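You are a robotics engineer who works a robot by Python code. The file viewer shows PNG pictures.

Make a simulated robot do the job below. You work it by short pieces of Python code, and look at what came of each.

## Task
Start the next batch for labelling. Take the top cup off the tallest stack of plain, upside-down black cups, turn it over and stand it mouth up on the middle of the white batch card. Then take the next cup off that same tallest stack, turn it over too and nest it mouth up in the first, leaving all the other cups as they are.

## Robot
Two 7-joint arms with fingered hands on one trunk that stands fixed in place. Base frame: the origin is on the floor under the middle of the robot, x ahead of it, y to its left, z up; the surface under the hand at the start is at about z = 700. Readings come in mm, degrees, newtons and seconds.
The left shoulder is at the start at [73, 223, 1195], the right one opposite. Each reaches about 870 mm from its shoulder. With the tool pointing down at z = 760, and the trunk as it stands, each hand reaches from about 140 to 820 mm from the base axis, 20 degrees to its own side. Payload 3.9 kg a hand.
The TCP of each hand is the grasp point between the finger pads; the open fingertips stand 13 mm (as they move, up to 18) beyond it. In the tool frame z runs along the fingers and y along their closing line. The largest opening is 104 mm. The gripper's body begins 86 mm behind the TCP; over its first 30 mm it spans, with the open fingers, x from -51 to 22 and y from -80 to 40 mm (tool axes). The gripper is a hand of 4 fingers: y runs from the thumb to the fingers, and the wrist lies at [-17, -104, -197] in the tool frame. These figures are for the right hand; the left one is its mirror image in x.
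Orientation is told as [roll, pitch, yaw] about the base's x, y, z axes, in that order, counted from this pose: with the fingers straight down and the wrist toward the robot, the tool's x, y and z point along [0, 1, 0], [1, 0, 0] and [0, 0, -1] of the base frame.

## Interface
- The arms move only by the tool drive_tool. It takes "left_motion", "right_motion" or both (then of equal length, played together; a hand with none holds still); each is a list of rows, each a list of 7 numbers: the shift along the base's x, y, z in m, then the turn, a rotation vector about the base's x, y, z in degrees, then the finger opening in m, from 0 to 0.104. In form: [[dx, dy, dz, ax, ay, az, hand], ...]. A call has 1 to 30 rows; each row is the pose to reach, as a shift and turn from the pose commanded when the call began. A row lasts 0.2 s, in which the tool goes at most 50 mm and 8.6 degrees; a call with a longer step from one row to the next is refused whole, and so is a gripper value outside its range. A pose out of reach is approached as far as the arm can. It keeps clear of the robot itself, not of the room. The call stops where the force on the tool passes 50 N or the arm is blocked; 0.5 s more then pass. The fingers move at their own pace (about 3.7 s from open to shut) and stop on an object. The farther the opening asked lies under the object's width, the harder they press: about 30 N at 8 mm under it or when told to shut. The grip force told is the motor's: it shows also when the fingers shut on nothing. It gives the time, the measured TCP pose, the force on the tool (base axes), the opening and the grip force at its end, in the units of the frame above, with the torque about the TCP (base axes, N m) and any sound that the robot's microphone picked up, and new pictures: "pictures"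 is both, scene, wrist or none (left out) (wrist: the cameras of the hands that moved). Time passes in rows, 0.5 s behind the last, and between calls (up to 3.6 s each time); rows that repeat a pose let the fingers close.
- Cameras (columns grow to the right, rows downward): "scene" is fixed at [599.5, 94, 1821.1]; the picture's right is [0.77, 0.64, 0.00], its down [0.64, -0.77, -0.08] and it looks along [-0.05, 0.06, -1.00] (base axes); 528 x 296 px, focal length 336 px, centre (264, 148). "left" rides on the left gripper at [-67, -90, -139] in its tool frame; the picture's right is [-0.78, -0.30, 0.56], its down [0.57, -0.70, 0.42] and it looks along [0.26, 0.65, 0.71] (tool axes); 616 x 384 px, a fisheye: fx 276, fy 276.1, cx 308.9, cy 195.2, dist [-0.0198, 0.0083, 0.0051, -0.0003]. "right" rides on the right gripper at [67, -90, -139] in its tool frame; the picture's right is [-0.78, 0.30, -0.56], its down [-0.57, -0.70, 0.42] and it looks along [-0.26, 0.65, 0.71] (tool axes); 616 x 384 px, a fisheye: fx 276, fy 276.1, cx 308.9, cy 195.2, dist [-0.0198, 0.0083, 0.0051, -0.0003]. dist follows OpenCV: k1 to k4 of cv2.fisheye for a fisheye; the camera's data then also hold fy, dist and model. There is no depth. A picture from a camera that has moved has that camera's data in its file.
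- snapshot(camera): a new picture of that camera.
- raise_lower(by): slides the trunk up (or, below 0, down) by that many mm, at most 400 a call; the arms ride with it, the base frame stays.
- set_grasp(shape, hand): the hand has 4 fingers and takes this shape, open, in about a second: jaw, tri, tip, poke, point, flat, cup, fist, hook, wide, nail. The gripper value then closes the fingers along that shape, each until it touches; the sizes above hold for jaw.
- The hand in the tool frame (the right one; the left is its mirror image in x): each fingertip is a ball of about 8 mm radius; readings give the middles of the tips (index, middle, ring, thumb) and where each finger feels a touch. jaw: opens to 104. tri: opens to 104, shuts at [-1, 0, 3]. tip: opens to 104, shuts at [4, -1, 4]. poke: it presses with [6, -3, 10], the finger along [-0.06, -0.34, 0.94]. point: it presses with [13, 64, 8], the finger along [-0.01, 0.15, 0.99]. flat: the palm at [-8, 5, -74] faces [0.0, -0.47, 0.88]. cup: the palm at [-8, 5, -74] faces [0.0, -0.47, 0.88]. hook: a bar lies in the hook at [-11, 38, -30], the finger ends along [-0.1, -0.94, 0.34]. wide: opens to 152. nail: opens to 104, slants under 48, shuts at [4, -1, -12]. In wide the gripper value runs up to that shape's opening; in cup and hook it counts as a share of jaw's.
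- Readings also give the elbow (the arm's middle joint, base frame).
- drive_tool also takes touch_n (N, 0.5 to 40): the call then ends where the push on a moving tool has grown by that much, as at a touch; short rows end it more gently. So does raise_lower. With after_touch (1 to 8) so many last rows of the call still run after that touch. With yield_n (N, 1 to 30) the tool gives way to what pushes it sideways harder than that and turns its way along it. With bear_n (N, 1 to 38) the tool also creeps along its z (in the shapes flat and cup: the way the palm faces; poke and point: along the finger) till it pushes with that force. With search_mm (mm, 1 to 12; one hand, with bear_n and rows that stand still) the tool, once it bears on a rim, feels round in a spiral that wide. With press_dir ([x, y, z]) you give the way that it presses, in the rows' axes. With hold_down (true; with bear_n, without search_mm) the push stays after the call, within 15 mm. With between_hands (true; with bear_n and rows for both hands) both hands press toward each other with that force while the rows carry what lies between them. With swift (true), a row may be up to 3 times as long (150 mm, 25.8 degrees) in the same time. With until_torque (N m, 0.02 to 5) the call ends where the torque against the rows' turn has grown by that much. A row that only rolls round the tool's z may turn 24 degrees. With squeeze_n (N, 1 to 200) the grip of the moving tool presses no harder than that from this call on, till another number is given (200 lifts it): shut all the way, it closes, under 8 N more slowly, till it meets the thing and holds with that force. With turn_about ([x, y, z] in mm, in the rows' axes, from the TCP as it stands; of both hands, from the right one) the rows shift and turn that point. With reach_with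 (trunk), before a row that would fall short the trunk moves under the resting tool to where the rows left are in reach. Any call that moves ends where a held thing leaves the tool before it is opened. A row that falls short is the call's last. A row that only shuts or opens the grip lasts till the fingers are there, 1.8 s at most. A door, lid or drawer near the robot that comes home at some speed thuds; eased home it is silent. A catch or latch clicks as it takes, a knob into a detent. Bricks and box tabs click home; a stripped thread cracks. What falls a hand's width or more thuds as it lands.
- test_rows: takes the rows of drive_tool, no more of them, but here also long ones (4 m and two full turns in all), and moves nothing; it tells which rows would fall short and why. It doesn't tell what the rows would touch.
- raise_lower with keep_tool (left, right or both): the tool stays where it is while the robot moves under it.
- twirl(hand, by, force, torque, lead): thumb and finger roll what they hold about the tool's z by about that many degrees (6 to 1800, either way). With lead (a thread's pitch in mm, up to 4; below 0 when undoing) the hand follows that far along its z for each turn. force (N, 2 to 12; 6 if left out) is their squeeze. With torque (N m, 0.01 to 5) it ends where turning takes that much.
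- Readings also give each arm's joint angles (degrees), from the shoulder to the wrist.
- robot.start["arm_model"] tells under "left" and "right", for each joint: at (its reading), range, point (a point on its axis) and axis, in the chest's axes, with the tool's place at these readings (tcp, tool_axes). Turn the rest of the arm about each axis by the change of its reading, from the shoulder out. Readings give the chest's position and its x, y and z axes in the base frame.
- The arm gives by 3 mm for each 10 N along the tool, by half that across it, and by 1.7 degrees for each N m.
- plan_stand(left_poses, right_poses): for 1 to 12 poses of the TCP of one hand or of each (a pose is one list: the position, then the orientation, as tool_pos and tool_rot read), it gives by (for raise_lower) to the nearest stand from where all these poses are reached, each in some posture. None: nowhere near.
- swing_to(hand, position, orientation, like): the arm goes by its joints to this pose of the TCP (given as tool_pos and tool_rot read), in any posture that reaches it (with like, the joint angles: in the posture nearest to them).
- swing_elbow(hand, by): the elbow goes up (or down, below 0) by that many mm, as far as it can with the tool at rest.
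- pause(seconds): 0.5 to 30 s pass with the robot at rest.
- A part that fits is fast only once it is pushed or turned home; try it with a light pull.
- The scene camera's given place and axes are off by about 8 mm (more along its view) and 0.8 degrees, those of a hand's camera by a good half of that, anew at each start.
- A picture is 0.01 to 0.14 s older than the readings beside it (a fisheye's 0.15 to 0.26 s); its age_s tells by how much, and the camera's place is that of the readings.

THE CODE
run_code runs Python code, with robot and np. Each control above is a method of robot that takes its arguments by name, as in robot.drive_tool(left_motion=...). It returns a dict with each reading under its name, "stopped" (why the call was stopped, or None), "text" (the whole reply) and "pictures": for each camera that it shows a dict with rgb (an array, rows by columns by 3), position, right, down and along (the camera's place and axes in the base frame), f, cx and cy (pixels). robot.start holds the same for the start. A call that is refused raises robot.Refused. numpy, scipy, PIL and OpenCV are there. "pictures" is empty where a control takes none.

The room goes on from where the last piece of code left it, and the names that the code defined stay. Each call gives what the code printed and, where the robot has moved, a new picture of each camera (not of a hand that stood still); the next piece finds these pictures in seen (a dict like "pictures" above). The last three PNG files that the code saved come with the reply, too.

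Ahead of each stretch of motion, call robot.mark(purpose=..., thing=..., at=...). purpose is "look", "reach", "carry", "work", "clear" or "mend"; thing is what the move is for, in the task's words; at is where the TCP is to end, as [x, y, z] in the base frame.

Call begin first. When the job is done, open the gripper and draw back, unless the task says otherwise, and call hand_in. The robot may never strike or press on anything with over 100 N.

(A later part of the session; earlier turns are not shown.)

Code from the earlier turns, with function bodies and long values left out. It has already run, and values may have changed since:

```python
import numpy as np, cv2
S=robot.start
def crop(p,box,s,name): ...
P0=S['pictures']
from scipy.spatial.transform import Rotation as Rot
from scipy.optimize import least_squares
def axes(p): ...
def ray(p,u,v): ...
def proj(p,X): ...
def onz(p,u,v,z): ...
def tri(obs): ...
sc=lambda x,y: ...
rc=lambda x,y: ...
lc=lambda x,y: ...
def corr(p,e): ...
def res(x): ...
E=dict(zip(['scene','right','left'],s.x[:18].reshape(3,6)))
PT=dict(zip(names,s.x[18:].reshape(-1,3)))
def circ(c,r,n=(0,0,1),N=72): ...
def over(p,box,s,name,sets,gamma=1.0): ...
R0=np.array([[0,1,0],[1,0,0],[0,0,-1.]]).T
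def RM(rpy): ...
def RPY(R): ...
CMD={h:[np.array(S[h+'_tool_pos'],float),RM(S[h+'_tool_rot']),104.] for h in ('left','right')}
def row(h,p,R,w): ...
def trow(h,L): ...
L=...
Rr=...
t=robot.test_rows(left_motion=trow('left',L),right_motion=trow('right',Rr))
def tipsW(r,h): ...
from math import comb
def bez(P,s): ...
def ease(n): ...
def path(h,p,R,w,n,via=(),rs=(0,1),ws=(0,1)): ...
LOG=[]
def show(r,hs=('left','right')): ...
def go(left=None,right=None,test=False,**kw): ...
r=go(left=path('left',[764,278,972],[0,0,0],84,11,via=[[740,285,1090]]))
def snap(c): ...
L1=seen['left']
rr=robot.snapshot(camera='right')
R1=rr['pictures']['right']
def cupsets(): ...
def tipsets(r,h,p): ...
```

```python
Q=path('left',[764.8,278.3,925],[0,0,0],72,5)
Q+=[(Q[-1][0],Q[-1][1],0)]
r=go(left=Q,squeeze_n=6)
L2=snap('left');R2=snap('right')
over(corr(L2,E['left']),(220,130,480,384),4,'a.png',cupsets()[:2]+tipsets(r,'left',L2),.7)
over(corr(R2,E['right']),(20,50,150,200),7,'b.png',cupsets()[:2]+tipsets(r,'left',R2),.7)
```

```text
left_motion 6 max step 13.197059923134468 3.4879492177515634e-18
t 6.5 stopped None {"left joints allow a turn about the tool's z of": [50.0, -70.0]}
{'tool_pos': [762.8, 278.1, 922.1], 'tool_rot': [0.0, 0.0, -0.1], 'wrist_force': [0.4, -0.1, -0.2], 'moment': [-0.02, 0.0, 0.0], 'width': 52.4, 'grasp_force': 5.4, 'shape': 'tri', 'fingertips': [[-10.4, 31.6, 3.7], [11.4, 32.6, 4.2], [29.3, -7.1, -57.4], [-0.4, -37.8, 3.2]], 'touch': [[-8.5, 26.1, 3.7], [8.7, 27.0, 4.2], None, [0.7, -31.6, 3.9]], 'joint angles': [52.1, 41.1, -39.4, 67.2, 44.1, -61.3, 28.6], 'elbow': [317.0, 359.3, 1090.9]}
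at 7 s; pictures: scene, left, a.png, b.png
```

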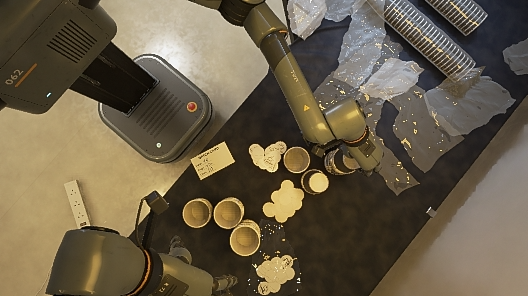

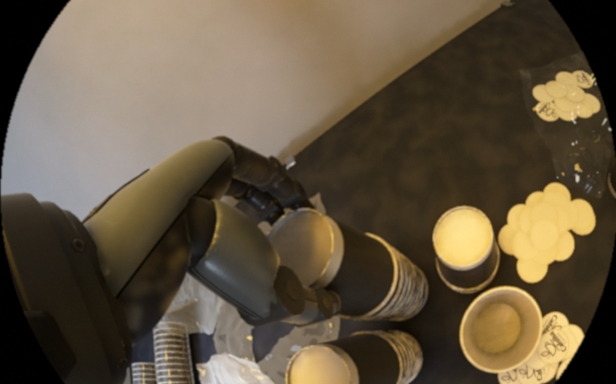

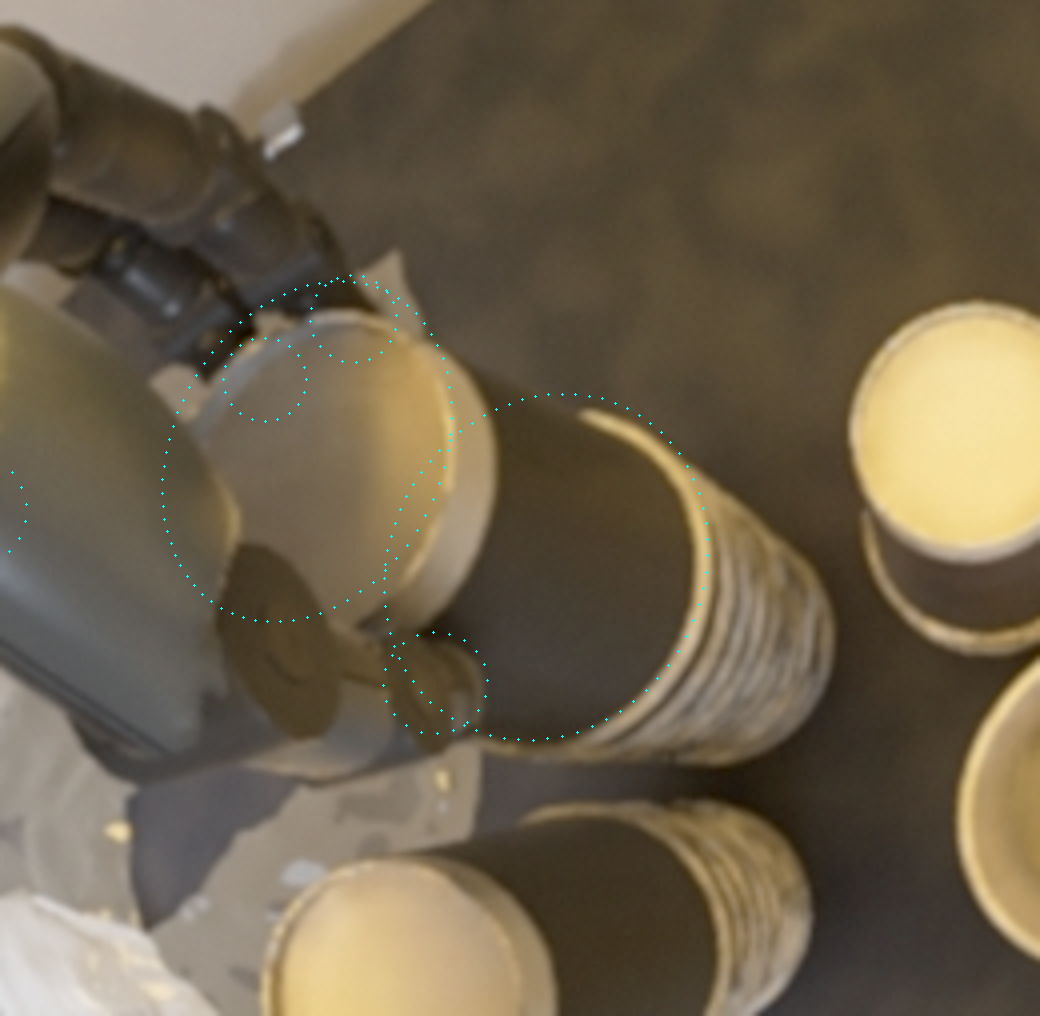

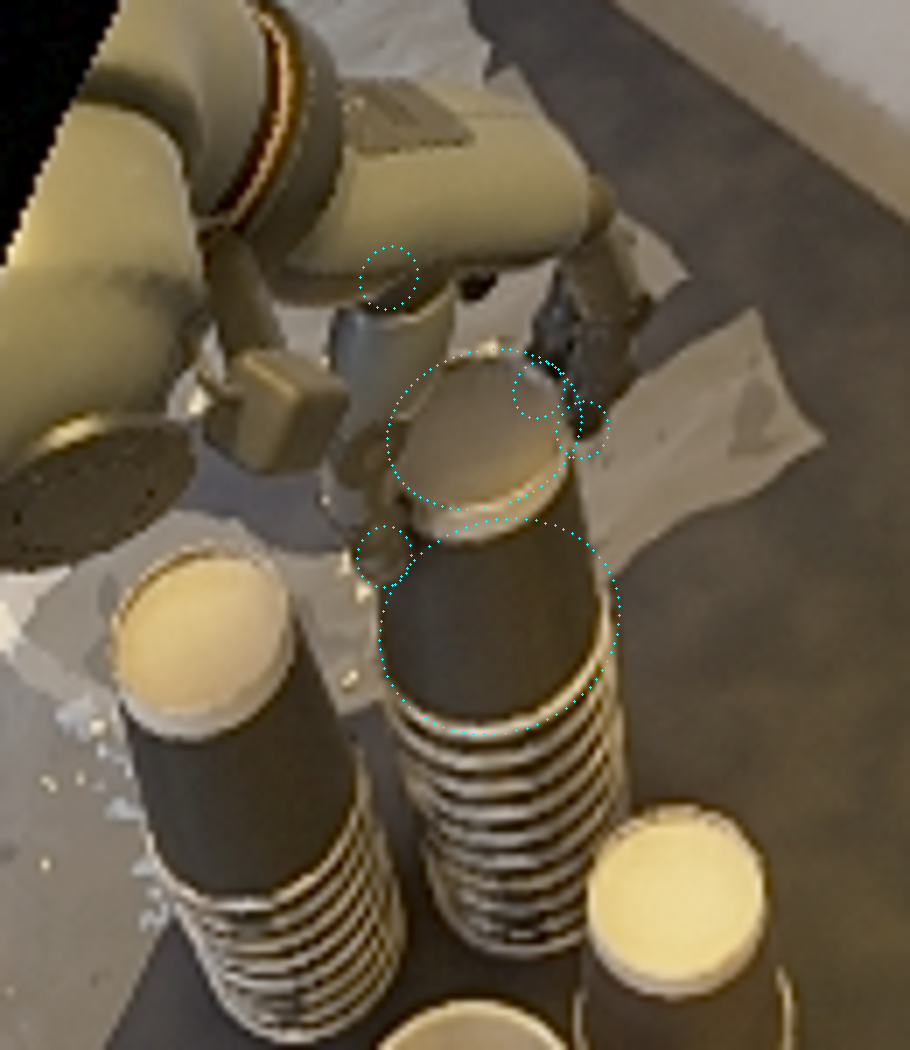

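```python
robot.mark(purpose='carry',thing='first black cup, off the tallest stack and turned toward the other hand',at=[530,130,1030])
r=go(left=path('left',[768.3,278.3,980],[0,0,0],0,7,via=[[768.3,278.3,927],[768.3,278.3,945]]))
L3=snap('left');R3=snap('right')
over(corr(L3,E['left']),(220,130,480,384),4,'a.png',[circ(PT['A']-[0,0,89+16.3],40)],.7)
over(corr(R3,E['right']),(20,50,150,200),7,'b.png',[circ(PT['A']-[0,0,89+16.3],40)],.7)
```

```text
left_motion 7 max step 13.626973494330553 0.0
t 8.5 stopped None {"left joints allow a turn about the tool's z of": [50.0, -70.0]}
{'tool_pos': [767.0, 278.8, 978.4], 'tool_rot': [0.0, 0.0, -0.1], 'wrist_force': [0.0, -0.3, 0.4], 'moment': [0.0, -0.01, -0.02], 'width': 47.6, 'grasp_force': 6.3, 'shape': 'tri', 'fingertips': [[-9.1, 29.5, 4.1], [10.9, 29.7, 4.0], [30.3, -3.6, -64.7], [0.0, -36.2, 2.7]], 'touch': [[-6.9, 24.2, 5.0], [8.0, 24.4, 5.1], None, [-0.2, -28.7, 3.9]], 'joint angles': [56.1, 42.6, -37.2, 68.5, 46.4, -66.9, 27.2], 'elbow': [320.3, 362.2, 1111.2]}
at 8 s; pictures: scene, left, a.png, b.png
```

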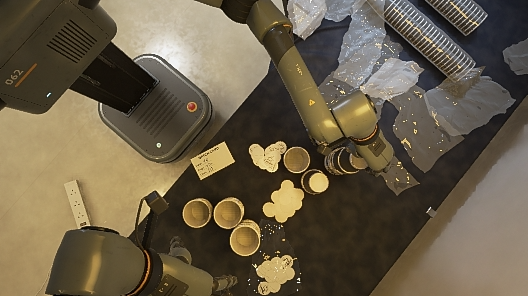

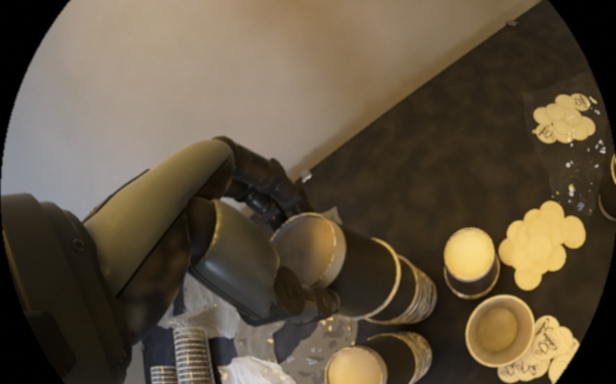

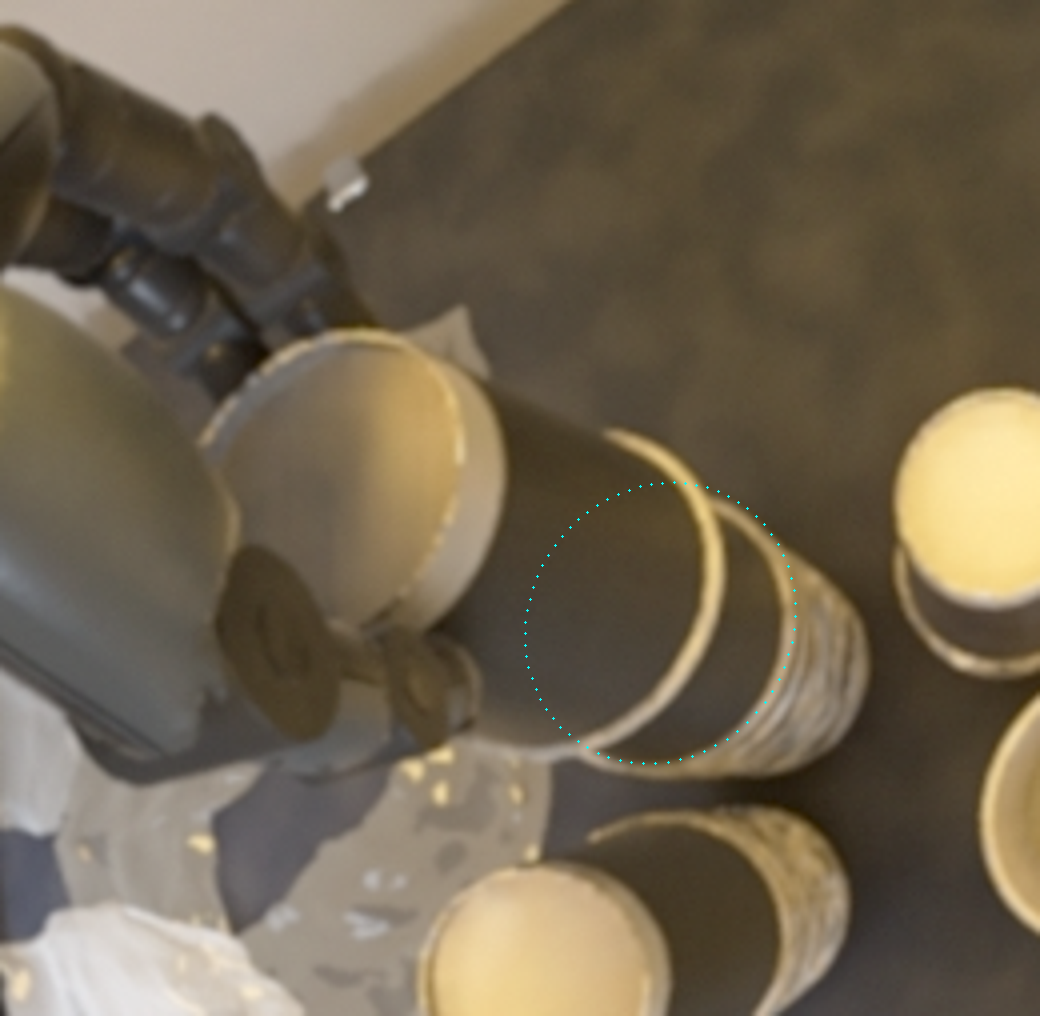

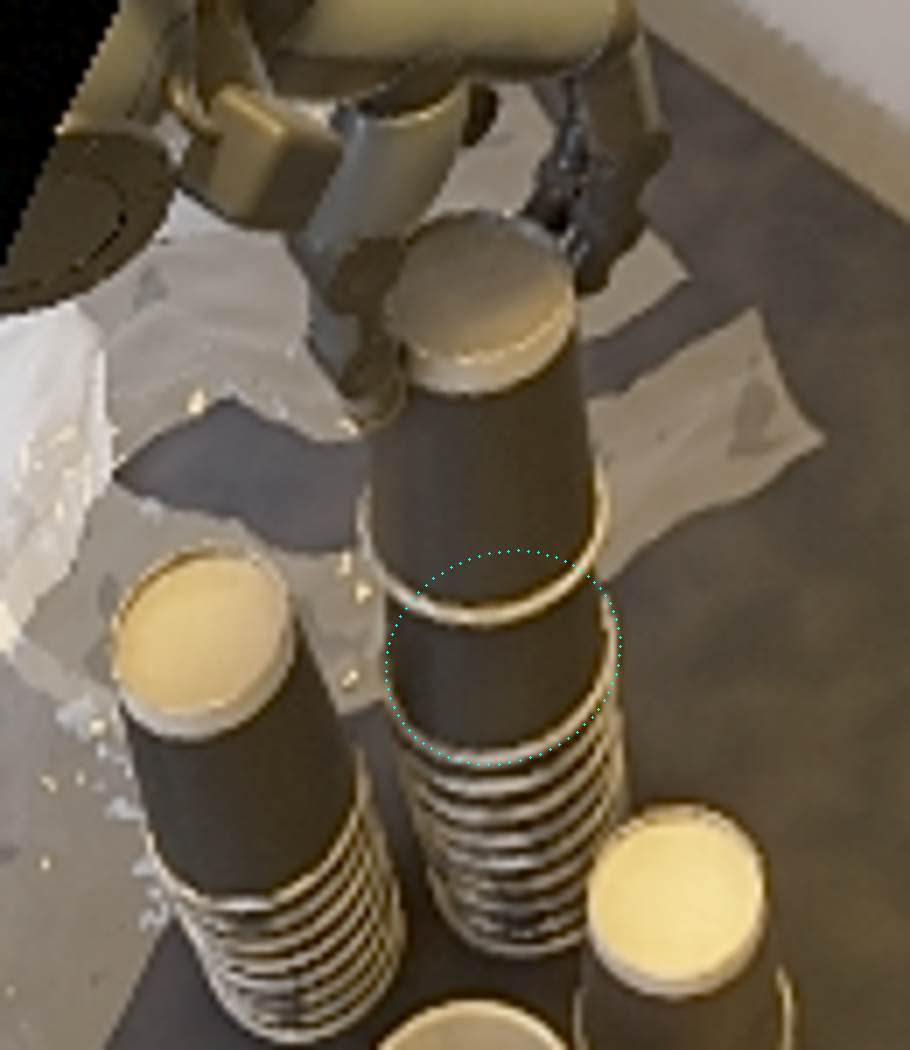

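```python
QL=path('left',[570,170,1020],[-90,0,0],0,20,via=[[768.3,278.3,1040],[768.3,278.3,1060],[680,230,1040]],rs=(.15,1))
QR=path('right',[567,55,1020],[90,0,0],104,20,via=[[590,-60,1060]])
for q in QL[:10]: print(q[0],RPY(q[1]),'lowest rim',circ(q[0]+73*q[1][:,2],40,q[1][:,2])[:,2].min().round(1))
t=go(QL,QR,test=True)
if 'every row is in reach' in t['text']:
    robot.mark(purpose='carry',thing='first black cup, turned over by passing it from the left hand to the right',at=[570,170,1020])
    r=robot.set_grasp(shape='tri',hand='right');show(r)
    r=go(QL,QR,squeeze_n=4)
```

```text
[768.3  278.3  984.71] [0. 0. 0.] lowest rim 911.7
[768.26 278.28 990.89] [0. 0. 0.] lowest rim 917.9
[768.11 278.19 998.24] [0. 0. 0.] lowest rim 925.2
[ 767.64  277.94 1006.35] [0. 0. 0.] lowest rim 933.4
[ 766.54  277.34 1014.73] [-2.68  0.    0.  ] lowest rim 939.9
[ 764.36  276.15 1022.81] [-8.63  0.    0.  ] lowest rim 944.6
[ 760.53  274.05 1030.05] [-15.18   0.     0.  ] lowest rim 949.1
[ 754.46  270.73 1035.94] [-22.2   0.    0. ] lowest rim 953.2
[ 745.66  265.92 1040.15] [-29.54   0.     0.  ] lowest rim 956.9
[ 733.83  259.46 1042.5 ] [-37.06   0.     0.  ] lowest rim 960.1
left_motion 20 max step 23.2926069837609 7.515717551680289
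right_motion 20 max step 19.04779296767242 6.388363016091753
every row is in reach
left fingertips at the last pose, as now bent (base frame): [[599.0, 166.0, 1028.0], [599.0, 166.0, 1008.0], [565.0, 234.0, 989.0], [533.0, 167.0, 1019.0]]
right fingertips at the last pose, as now bent (base frame): [[626.0, 57.0, 1033.0], [627.0, 58.0, 1010.0], [626.0, 54.0, 986.0], [507.0, 55.0, 1021.0]]
t 9.4 stopped None {}
{'tool_pos': [766.8, 279.7, 978.6], 'tool_rot': [0.0, 0.0, -0.1], 'wrist_force': [-0.6, 0.3, 0.0], 'moment': [0.0, -0.03, 0.03], 'width': 47.6, 'grasp_force': 5.8, 'shape': 'tri', 'fingertips': [[-9.1, 29.5, 4.1], [10.9, 28.3, 3.6], [30.3, -3.6, -64.7], [0.0, -36.2, 2.7]], 'touch': [[-6.8, 24.4, 4.4], [8.8, 24.1, 5.0], None, [-0.4, -29.1, 3.4]], 'joint angles': [56.2, 42.5, -37.2, 68.3, 46.4, -66.8, 27.2], 'elbow': [329.2, 362.8, 1110.4]}
{'tool_pos': [620.9, -92.4, 1228.1], 'tool_rot': [0.0, 0.0, 0.1], 'wrist_force': [0.1, -0.4, 0.5], 'moment': [-0.01, 0.0, 0.02], 'width': 103.6, 'grasp_force': 0.1, 'shape': 'tri', 'fingertips': [[11.8, 59.4, 2.8], [-11.4, 59.2, 4.0], [-29.7, -7.1, -50.8], [-0.1, -59.7, 1.9]], 'joint angles': [95.5, 57.6, -57.0, 80.8, -104.2, 88.3, -137.1], 'elbow': [324.9, -366.0, 1302.6]}
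left_motion 20 max step 23.2926069837609 7.515717551680289
right_motion 20 max step 19.04779296767242 6.388363016091753
t 13.9 stopped None {"left joints allow a turn about the tool's z of": [110.0, -160.0], "right joints allow a turn about the tool's z of": [0.0, 0.0]}
{'tool_pos': [568.5, 171.4, 1018.0], 'tool_rot': [-90.0, 0.2, 0.1], 'wrist_force': [0.2, -0.3, 0.3], 'moment': [0.04, -0.03, -0.04], 'width': 48.4, 'grasp_force': 4.1, 'shape': 'tri', 'fingertips': [[-10.4, 30.1, 4.0], [11.0, 30.0, 4.7], [30.4, -5.1, -61.3], [0.0, -36.2, 2.7]], 'touch': [[-6.8, 23.7, 4.2], [8.9, 23.7, 3.8], None, [-0.4, -28.5, 2.5]], 'joint angles': [2.9, 28.8, 6.0, 110.0, 100.8, -51.2, 30.5], 'elbow': [113.4, 365.7, 943.5]}
{'tool_pos': [567.1, 52.8, 1021.3], 'tool_rot': [89.9, 0.2, 0.1], 'wrist_force': [0.2, 0.0, 0.1], 'moment': [0.0, 0.0, -0.03], 'width': 103.3, 'grasp_force': 0.1, 'shape': 'tri', 'fingertips': [[11.8, 59.4, 2.8], [-11.4, 59.2, 4.0], [-29.7, -7.5, -54.0], [-0.1, -59.7, 1.9]], 'joint angles': [17.0, 27.4, -32.2, 94.2, -68.2, 18.0, -169.0], 'elbow': [183.9, -336.6, 950.0]}
at 14 s; pictures: scene, right, left
```

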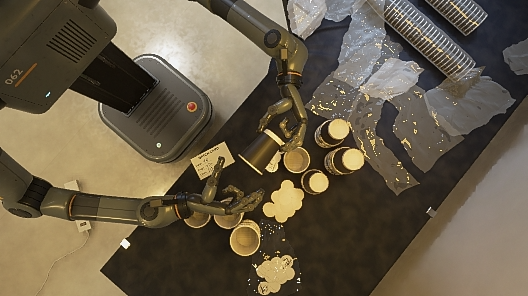

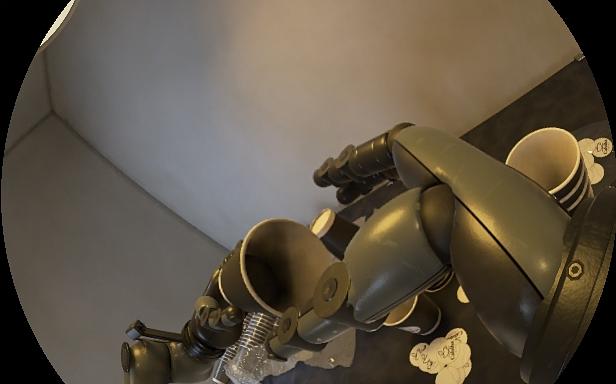

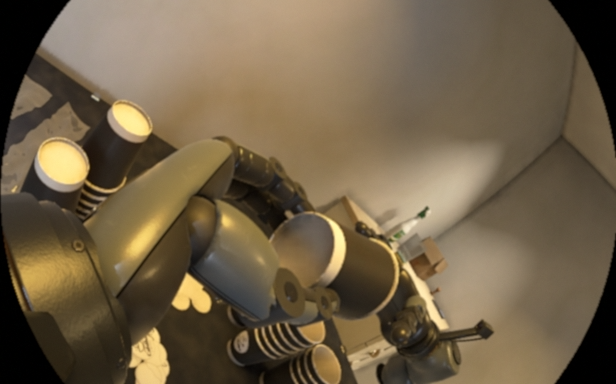

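```python
H1={c:snap(c) for c in ('scene','left','right')};rH1=r
def cupmodel(c,n):  # c rim-plane centre, n from base to mouth
    n=np.array(n,float)/np.linalg.norm(n);return [circ(c,40,n),circ(np.array(c)-89*n,28.3,n)]
c=np.array([565.,171.4-74,1018]);n=[0,-1,0]
def three(H,c,n,r,boxes=dict(scene=(190,110,310,220),left=(250,180,460,350),right=(180,140,380,370))):
    for k,nm,s in (('scene','a.png',9),('left','b.png',5),('right','c.png',5)):
        p=corr(H[k],E[k]);over(p,boxes[k],s,nm,cupmodel(c,n)+tipsets(r,'right',p)+tipsets(r,'left',p),.7)
three(H1,c,n,r)
```

```text
at 14 s; pictures: a.png, b.png, c.png
```

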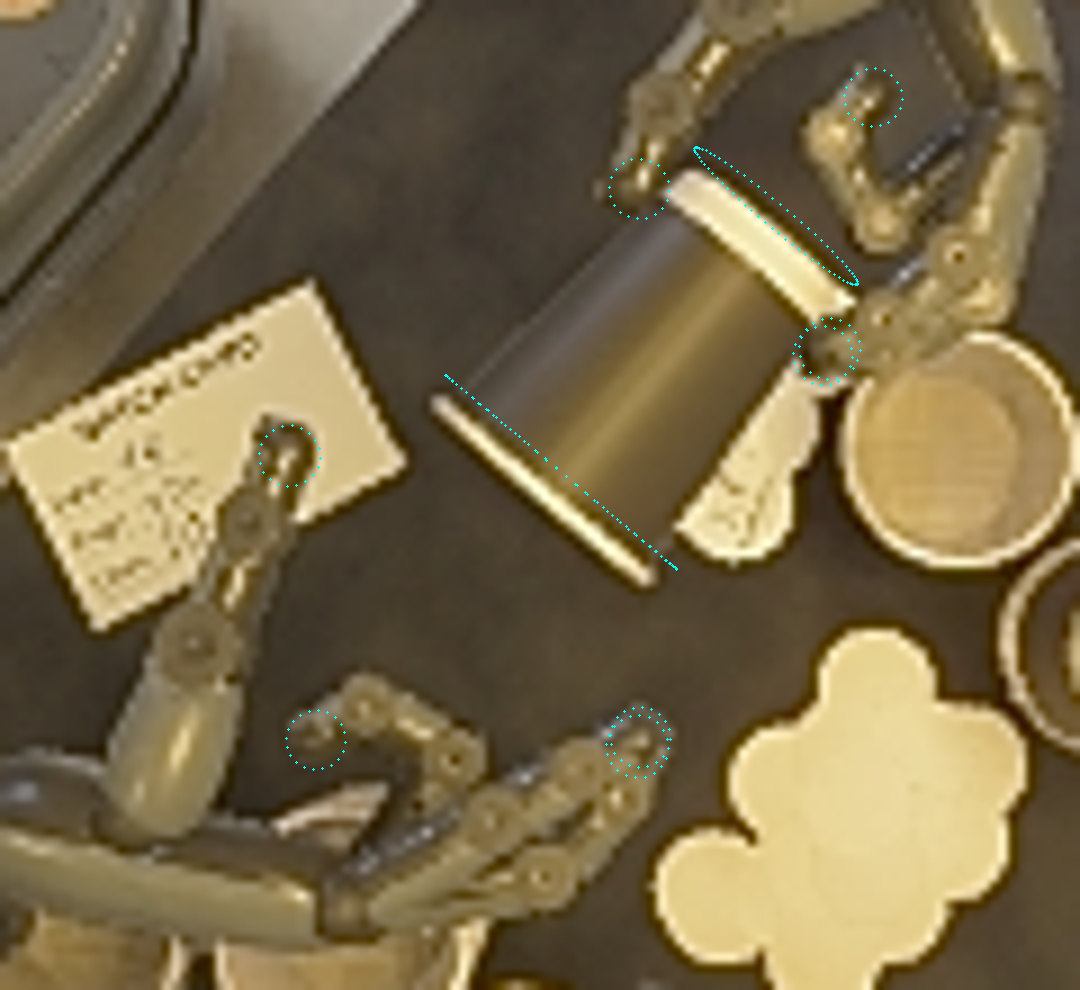

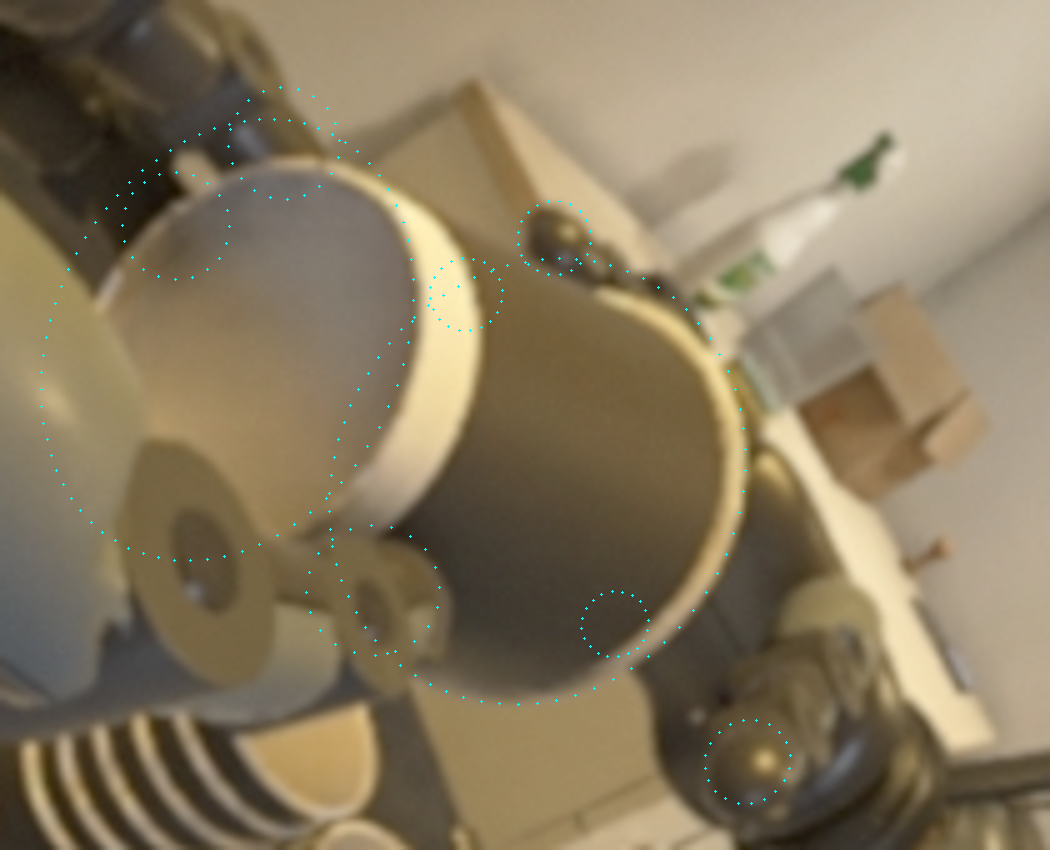

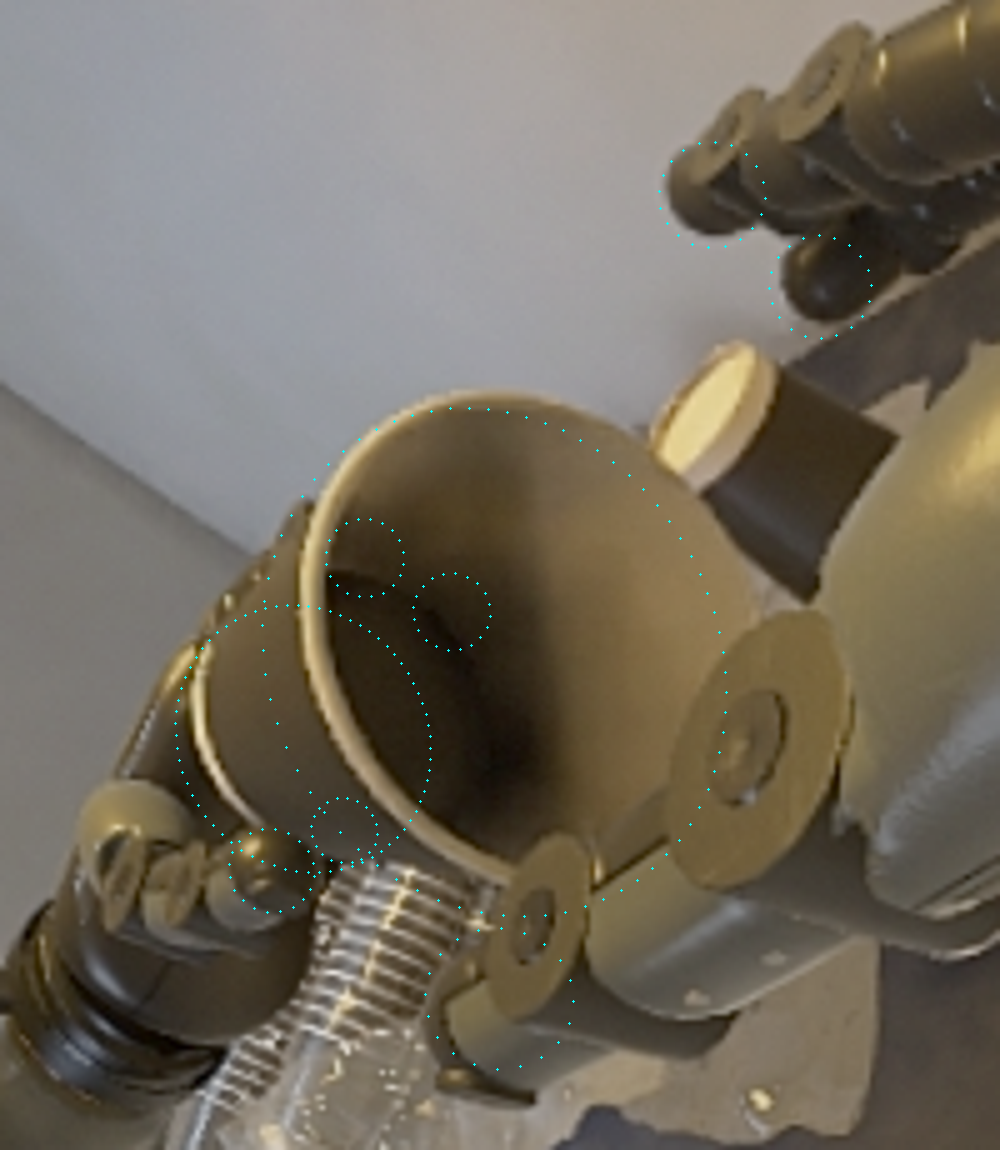

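```python
def unc(box,s,pts): return np.array([[box[0]+(x+.5)/s-.5,box[1]+(y+.5)/s-.5] for x,y in pts])
def fitcup(obs,c0,n0,free=False,dims=(39.3,27.8,89)):
    n0=np.array(n0,float);a=np.cross(n0,[1,0,0]);a/=np.linalg.norm(a);b=np.cross(n0,a)
    def un(x):
        n=n0+x[3]*a+x[4]*b;return x[:3],n/np.linalg.norm(n),x[5:]
    def res(x):
        c,n,d=un(x);out=list((d-dims)/(1.5 if free else .05))+list(x[3:5]/.2)
        for p,kind,uv in obs:
            C=circ(c,d[0],n,360) if kind=='rim' else circ(c-d[2]*n,d[1],n,360)
            q=proj(p,C);q2=np.roll(q,-1,0);e=q2-q
            for u in uv:
                t=np.clip(((u-q)*e).sum(1)/((e*e).sum(1)+1e-12),0,1);out.append(np.linalg.norm(q+t[:,None]*e-u,axis=1).min()/.6)
        return np.array(out)
    s=least_squares(res,np.r_[c0,0,0,dims],x_scale=[1,1,1,.02,.02,1,1,1]);print('fit',un(s.x),'cost',round(s.cost,1));return un(s.x)
cam=lambda H,k:corr(H[k],E[k])
obs=[(cam(H1,'right'),'rim',unc((180,140),5,[(490,391),(400,412),(330,485),(302,580),(315,700),(370,800),(440,860),(500,885),(580,410),(655,455),(720,530),(755,610)])),
(cam(H1,'left'),'rim',unc((250,180),5,[(600,286),(660,303),(715,355),(745,460),(725,560),(670,630),(600,675),(520,695)])),
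(cam(H1,'left'),'base',unc((250,180),5,[(300,157),(220,185),(150,240),(100,300),(385,195),(422,290),(408,400),(362,480)])),
(cam(H1,'scene'),'rim',unc((190,110),9,[(435,402),(545,493),(653,581)]))]
c1,n1,d1=fitcup(obs,[565,92,1018],[0,-1,0],free=True)
t=robot.test_rows(right_motion=trow('right',[([566,98,1017],[90,0,0],90),([566,90,1017],[90,0,0],80),([520,50,980],[60,0,5],80),([470,25,910],[30,0,10],80),([446,18,850],[0,0,15],80),([446,18,785],[0,0,15],80)]));print(t['text'])
```

```text
fit (array([ 566.48,   88.35, 1017.57]), array([-0.01, -1.  ,  0.02]), array([38.48, 26.82, 87.77])) cost 23.4
every row is in reach
right fingertips at the last pose, as now bent (base frame): [[500.0, 44.0, 783.0], [507.0, 22.0, 782.0], [447.0, -14.0, 840.0], [388.0, 2.0, 785.0]]
at 14 s; pictures: scene
```

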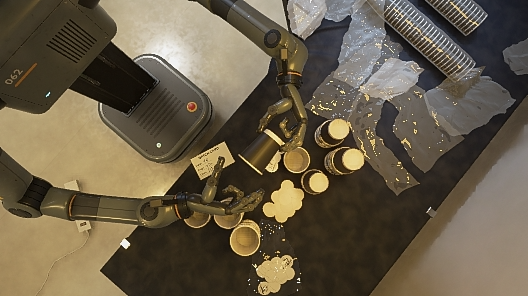

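```python
robot.mark(purpose='reach',thing='rim end of the first black cup, held by the left hand',at=[568,96,1017])
Q=path('right',[568,96.5,1016.8],[90,0,0],90,5,ws=(.3,1));Q+=[(Q[-1][0],Q[-1][1],0)]
r=go(right=Q,squeeze_n=4);show(r,['left'])
H2={c:snap(c) for c in ('scene','left','right')}
three(H2,c1,n1,r)
```

```text
right_motion 6 max step 11.688754927804675 8.929281820730391e-16
t 17.2 stopped None {"right joints allow a turn about the tool's z of": [0.0, 0.0]}
{'tool_pos': [567.4, 96.2, 1018.0], 'tool_rot': [89.9, 0.2, 0.1], 'wrist_force': [-0.1, -0.3, -0.3], 'moment': [0.03, 0.02, 0.0], 'width': 61.6, 'grasp_force': 3.4, 'shape': 'tri', 'fingertips': [[9.3, 38.1, 4.0], [-11.6, 38.3, 4.4], [-29.7, -6.4, -57.7], [0.0, -40.9, 3.0]], 'touch': [[7.9, 34.0, -1.0], [-9.4, 32.2, 2.7], None, [0.4, -36.0, -5.5]], 'joint angles': [20.4, 23.6, -36.5, 91.0, -71.2, 13.9, -167.4], 'elbow': [200.1, -311.6, 951.0]}
t 17.2 stopped None {"right joints allow a turn about the tool's z of": [0.0, 0.0]}
{'tool_pos': [568.9, 171.2, 1018.1], 'tool_rot': [-90.0, 0.2, 0.0], 'wrist_force': [0.2, -1.3, -0.5], 'moment': [-0.01, 0.04, 0.03], 'width': 48.2, 'grasp_force': 4.0, 'shape': 'tri', 'fingertips': [[-10.4, 30.1, 4.0], [11.1, 29.9, 2.7], [30.4, -5.1, -61.3], [0.0, -36.2, 2.7]], 'touch': [[-7.0, 24.4, 3.8], [8.7, 23.5, 3.8], None, [-0.2, -29.4, 2.9]], 'joint angles': [3.0, 28.8, 6.0, 110.0, 100.8, -51.2, 30.5], 'elbow': [113.4, 365.7, 943.5]}
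at 17 s; pictures: scene, right, a.png, b.png, c.png
```

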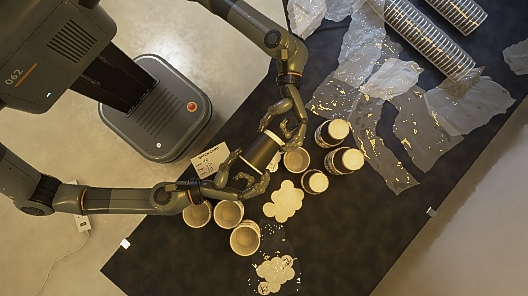

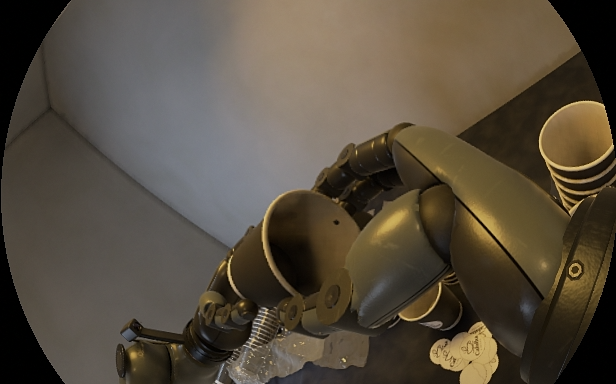

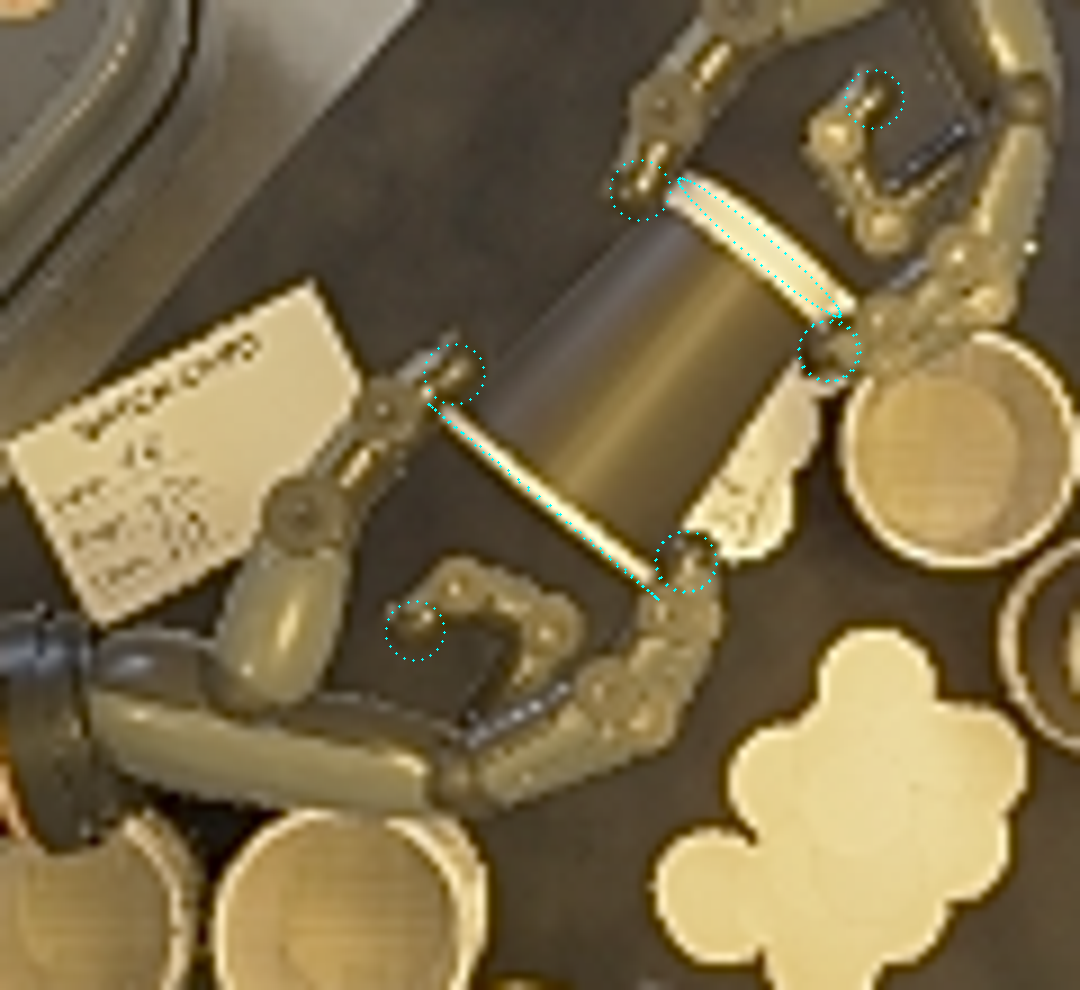

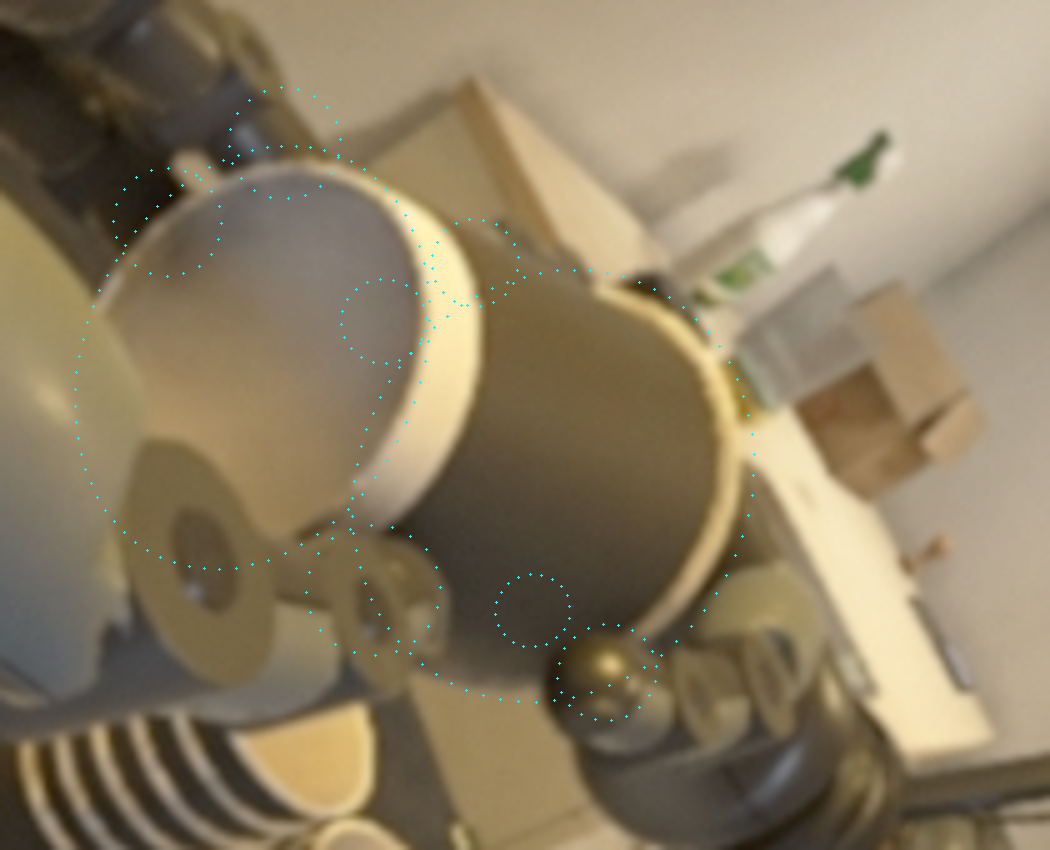

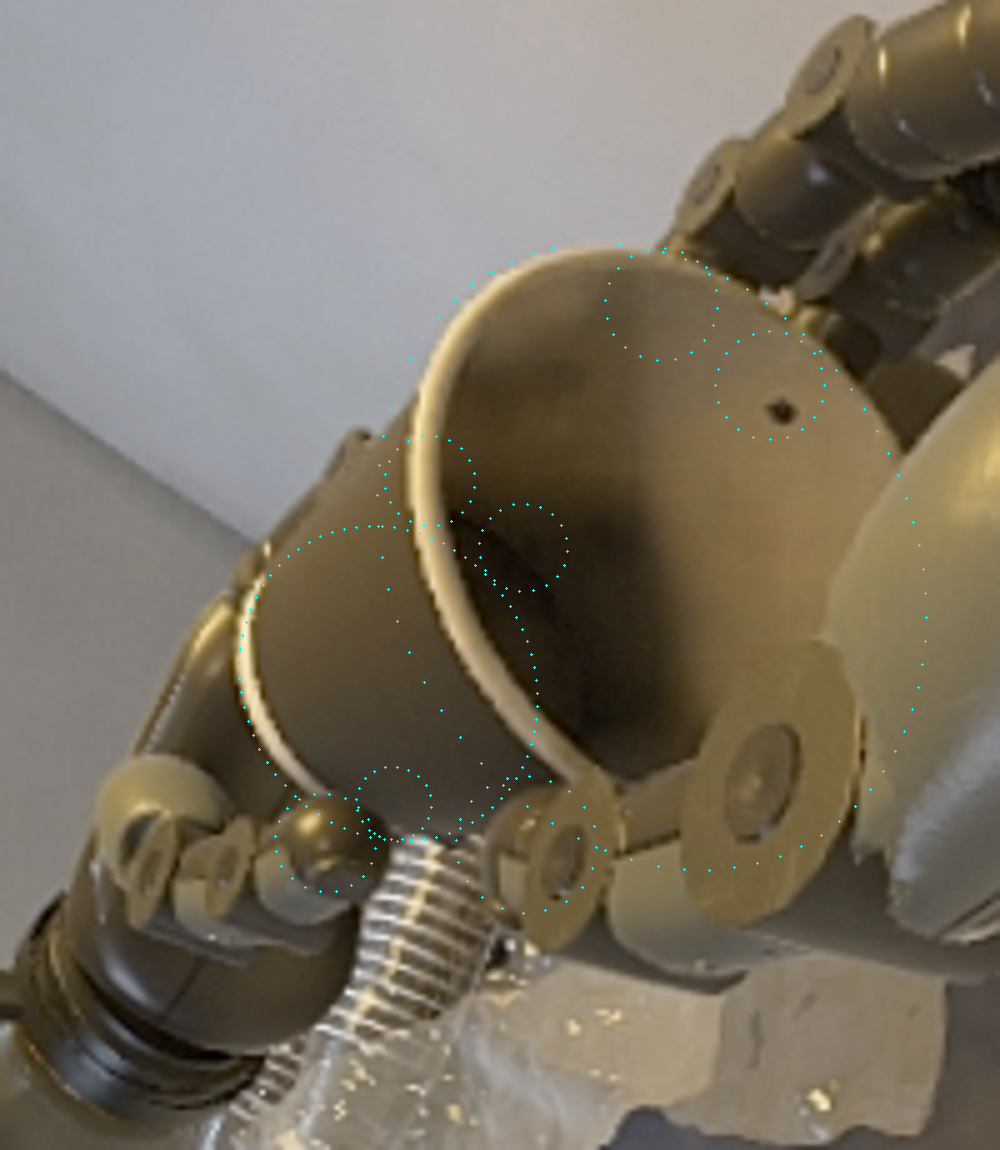

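```python
robot.mark(purpose='clear',thing='first black cup, now in the right hand',at=[570,205,1020])
p,R,_=CMD['left']
Q=[(p,R,72)]+[(p+[0,d,0],R,w) for d,w in ((7,76),(21,80),(35,84))]
r=go(left=Q);show(r,['right'])
H3={c:snap(c) for c in ('scene','left','right')}
three(H3,c1,n1,r)
```

```text
left_motion 4 max step 14.000000000000002 0.0
t 19.5 stopped None {"left joints allow a turn about the tool's z of": [100.0, -150.0]}
{'tool_pos': [568.6, 205.8, 1018.8], 'tool_rot': [-90.0, 0.2, 0.0], 'wrist_force': [0.7, -0.8, 0.9], 'moment': [-0.03, -0.01, -0.03], 'width': 82.2, 'grasp_force': 0.1, 'shape': 'tri', 'fingertips': [[-11.2, 50.1, 3.7], [11.4, 49.3, 4.2], [30.0, -6.3, -54.1], [0.0, -51.2, 2.6]], 'joint angles': [3.2, 30.1, 10.4, 106.7, 105.0, -55.7, 28.0], 'elbow': [114.9, 371.4, 952.2]}
t 19.5 stopped None {"left joints allow a turn about the tool's z of": [100.0, -150.0]}
{'tool_pos': [567.4, 96.3, 1018.0], 'tool_rot': [89.9, 0.2, 0.1], 'wrist_force': [0.7, 0.0, 0.0], 'moment': [0.01, 0.01, -0.04], 'width': 64.1, 'grasp_force': 3.8, 'shape': 'tri', 'fingertips': [[9.3, 38.1, 4.0], [-11.6, 38.3, 4.4], [-29.8, -5.6, -61.1], [-0.6, -42.9, 2.5]], 'touch': [[7.7, 33.7, 0.0], [-9.0, 31.8, 3.7], None, [-0.3, -37.6, -6.9]], 'joint angles': [20.4, 23.6, -36.5, 91.0, -71.2, 14.0, -167.5], 'elbow': [200.1, -311.6, 951.0]}
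at 19 s; pictures: scene, left, a.png, b.png, c.png
```

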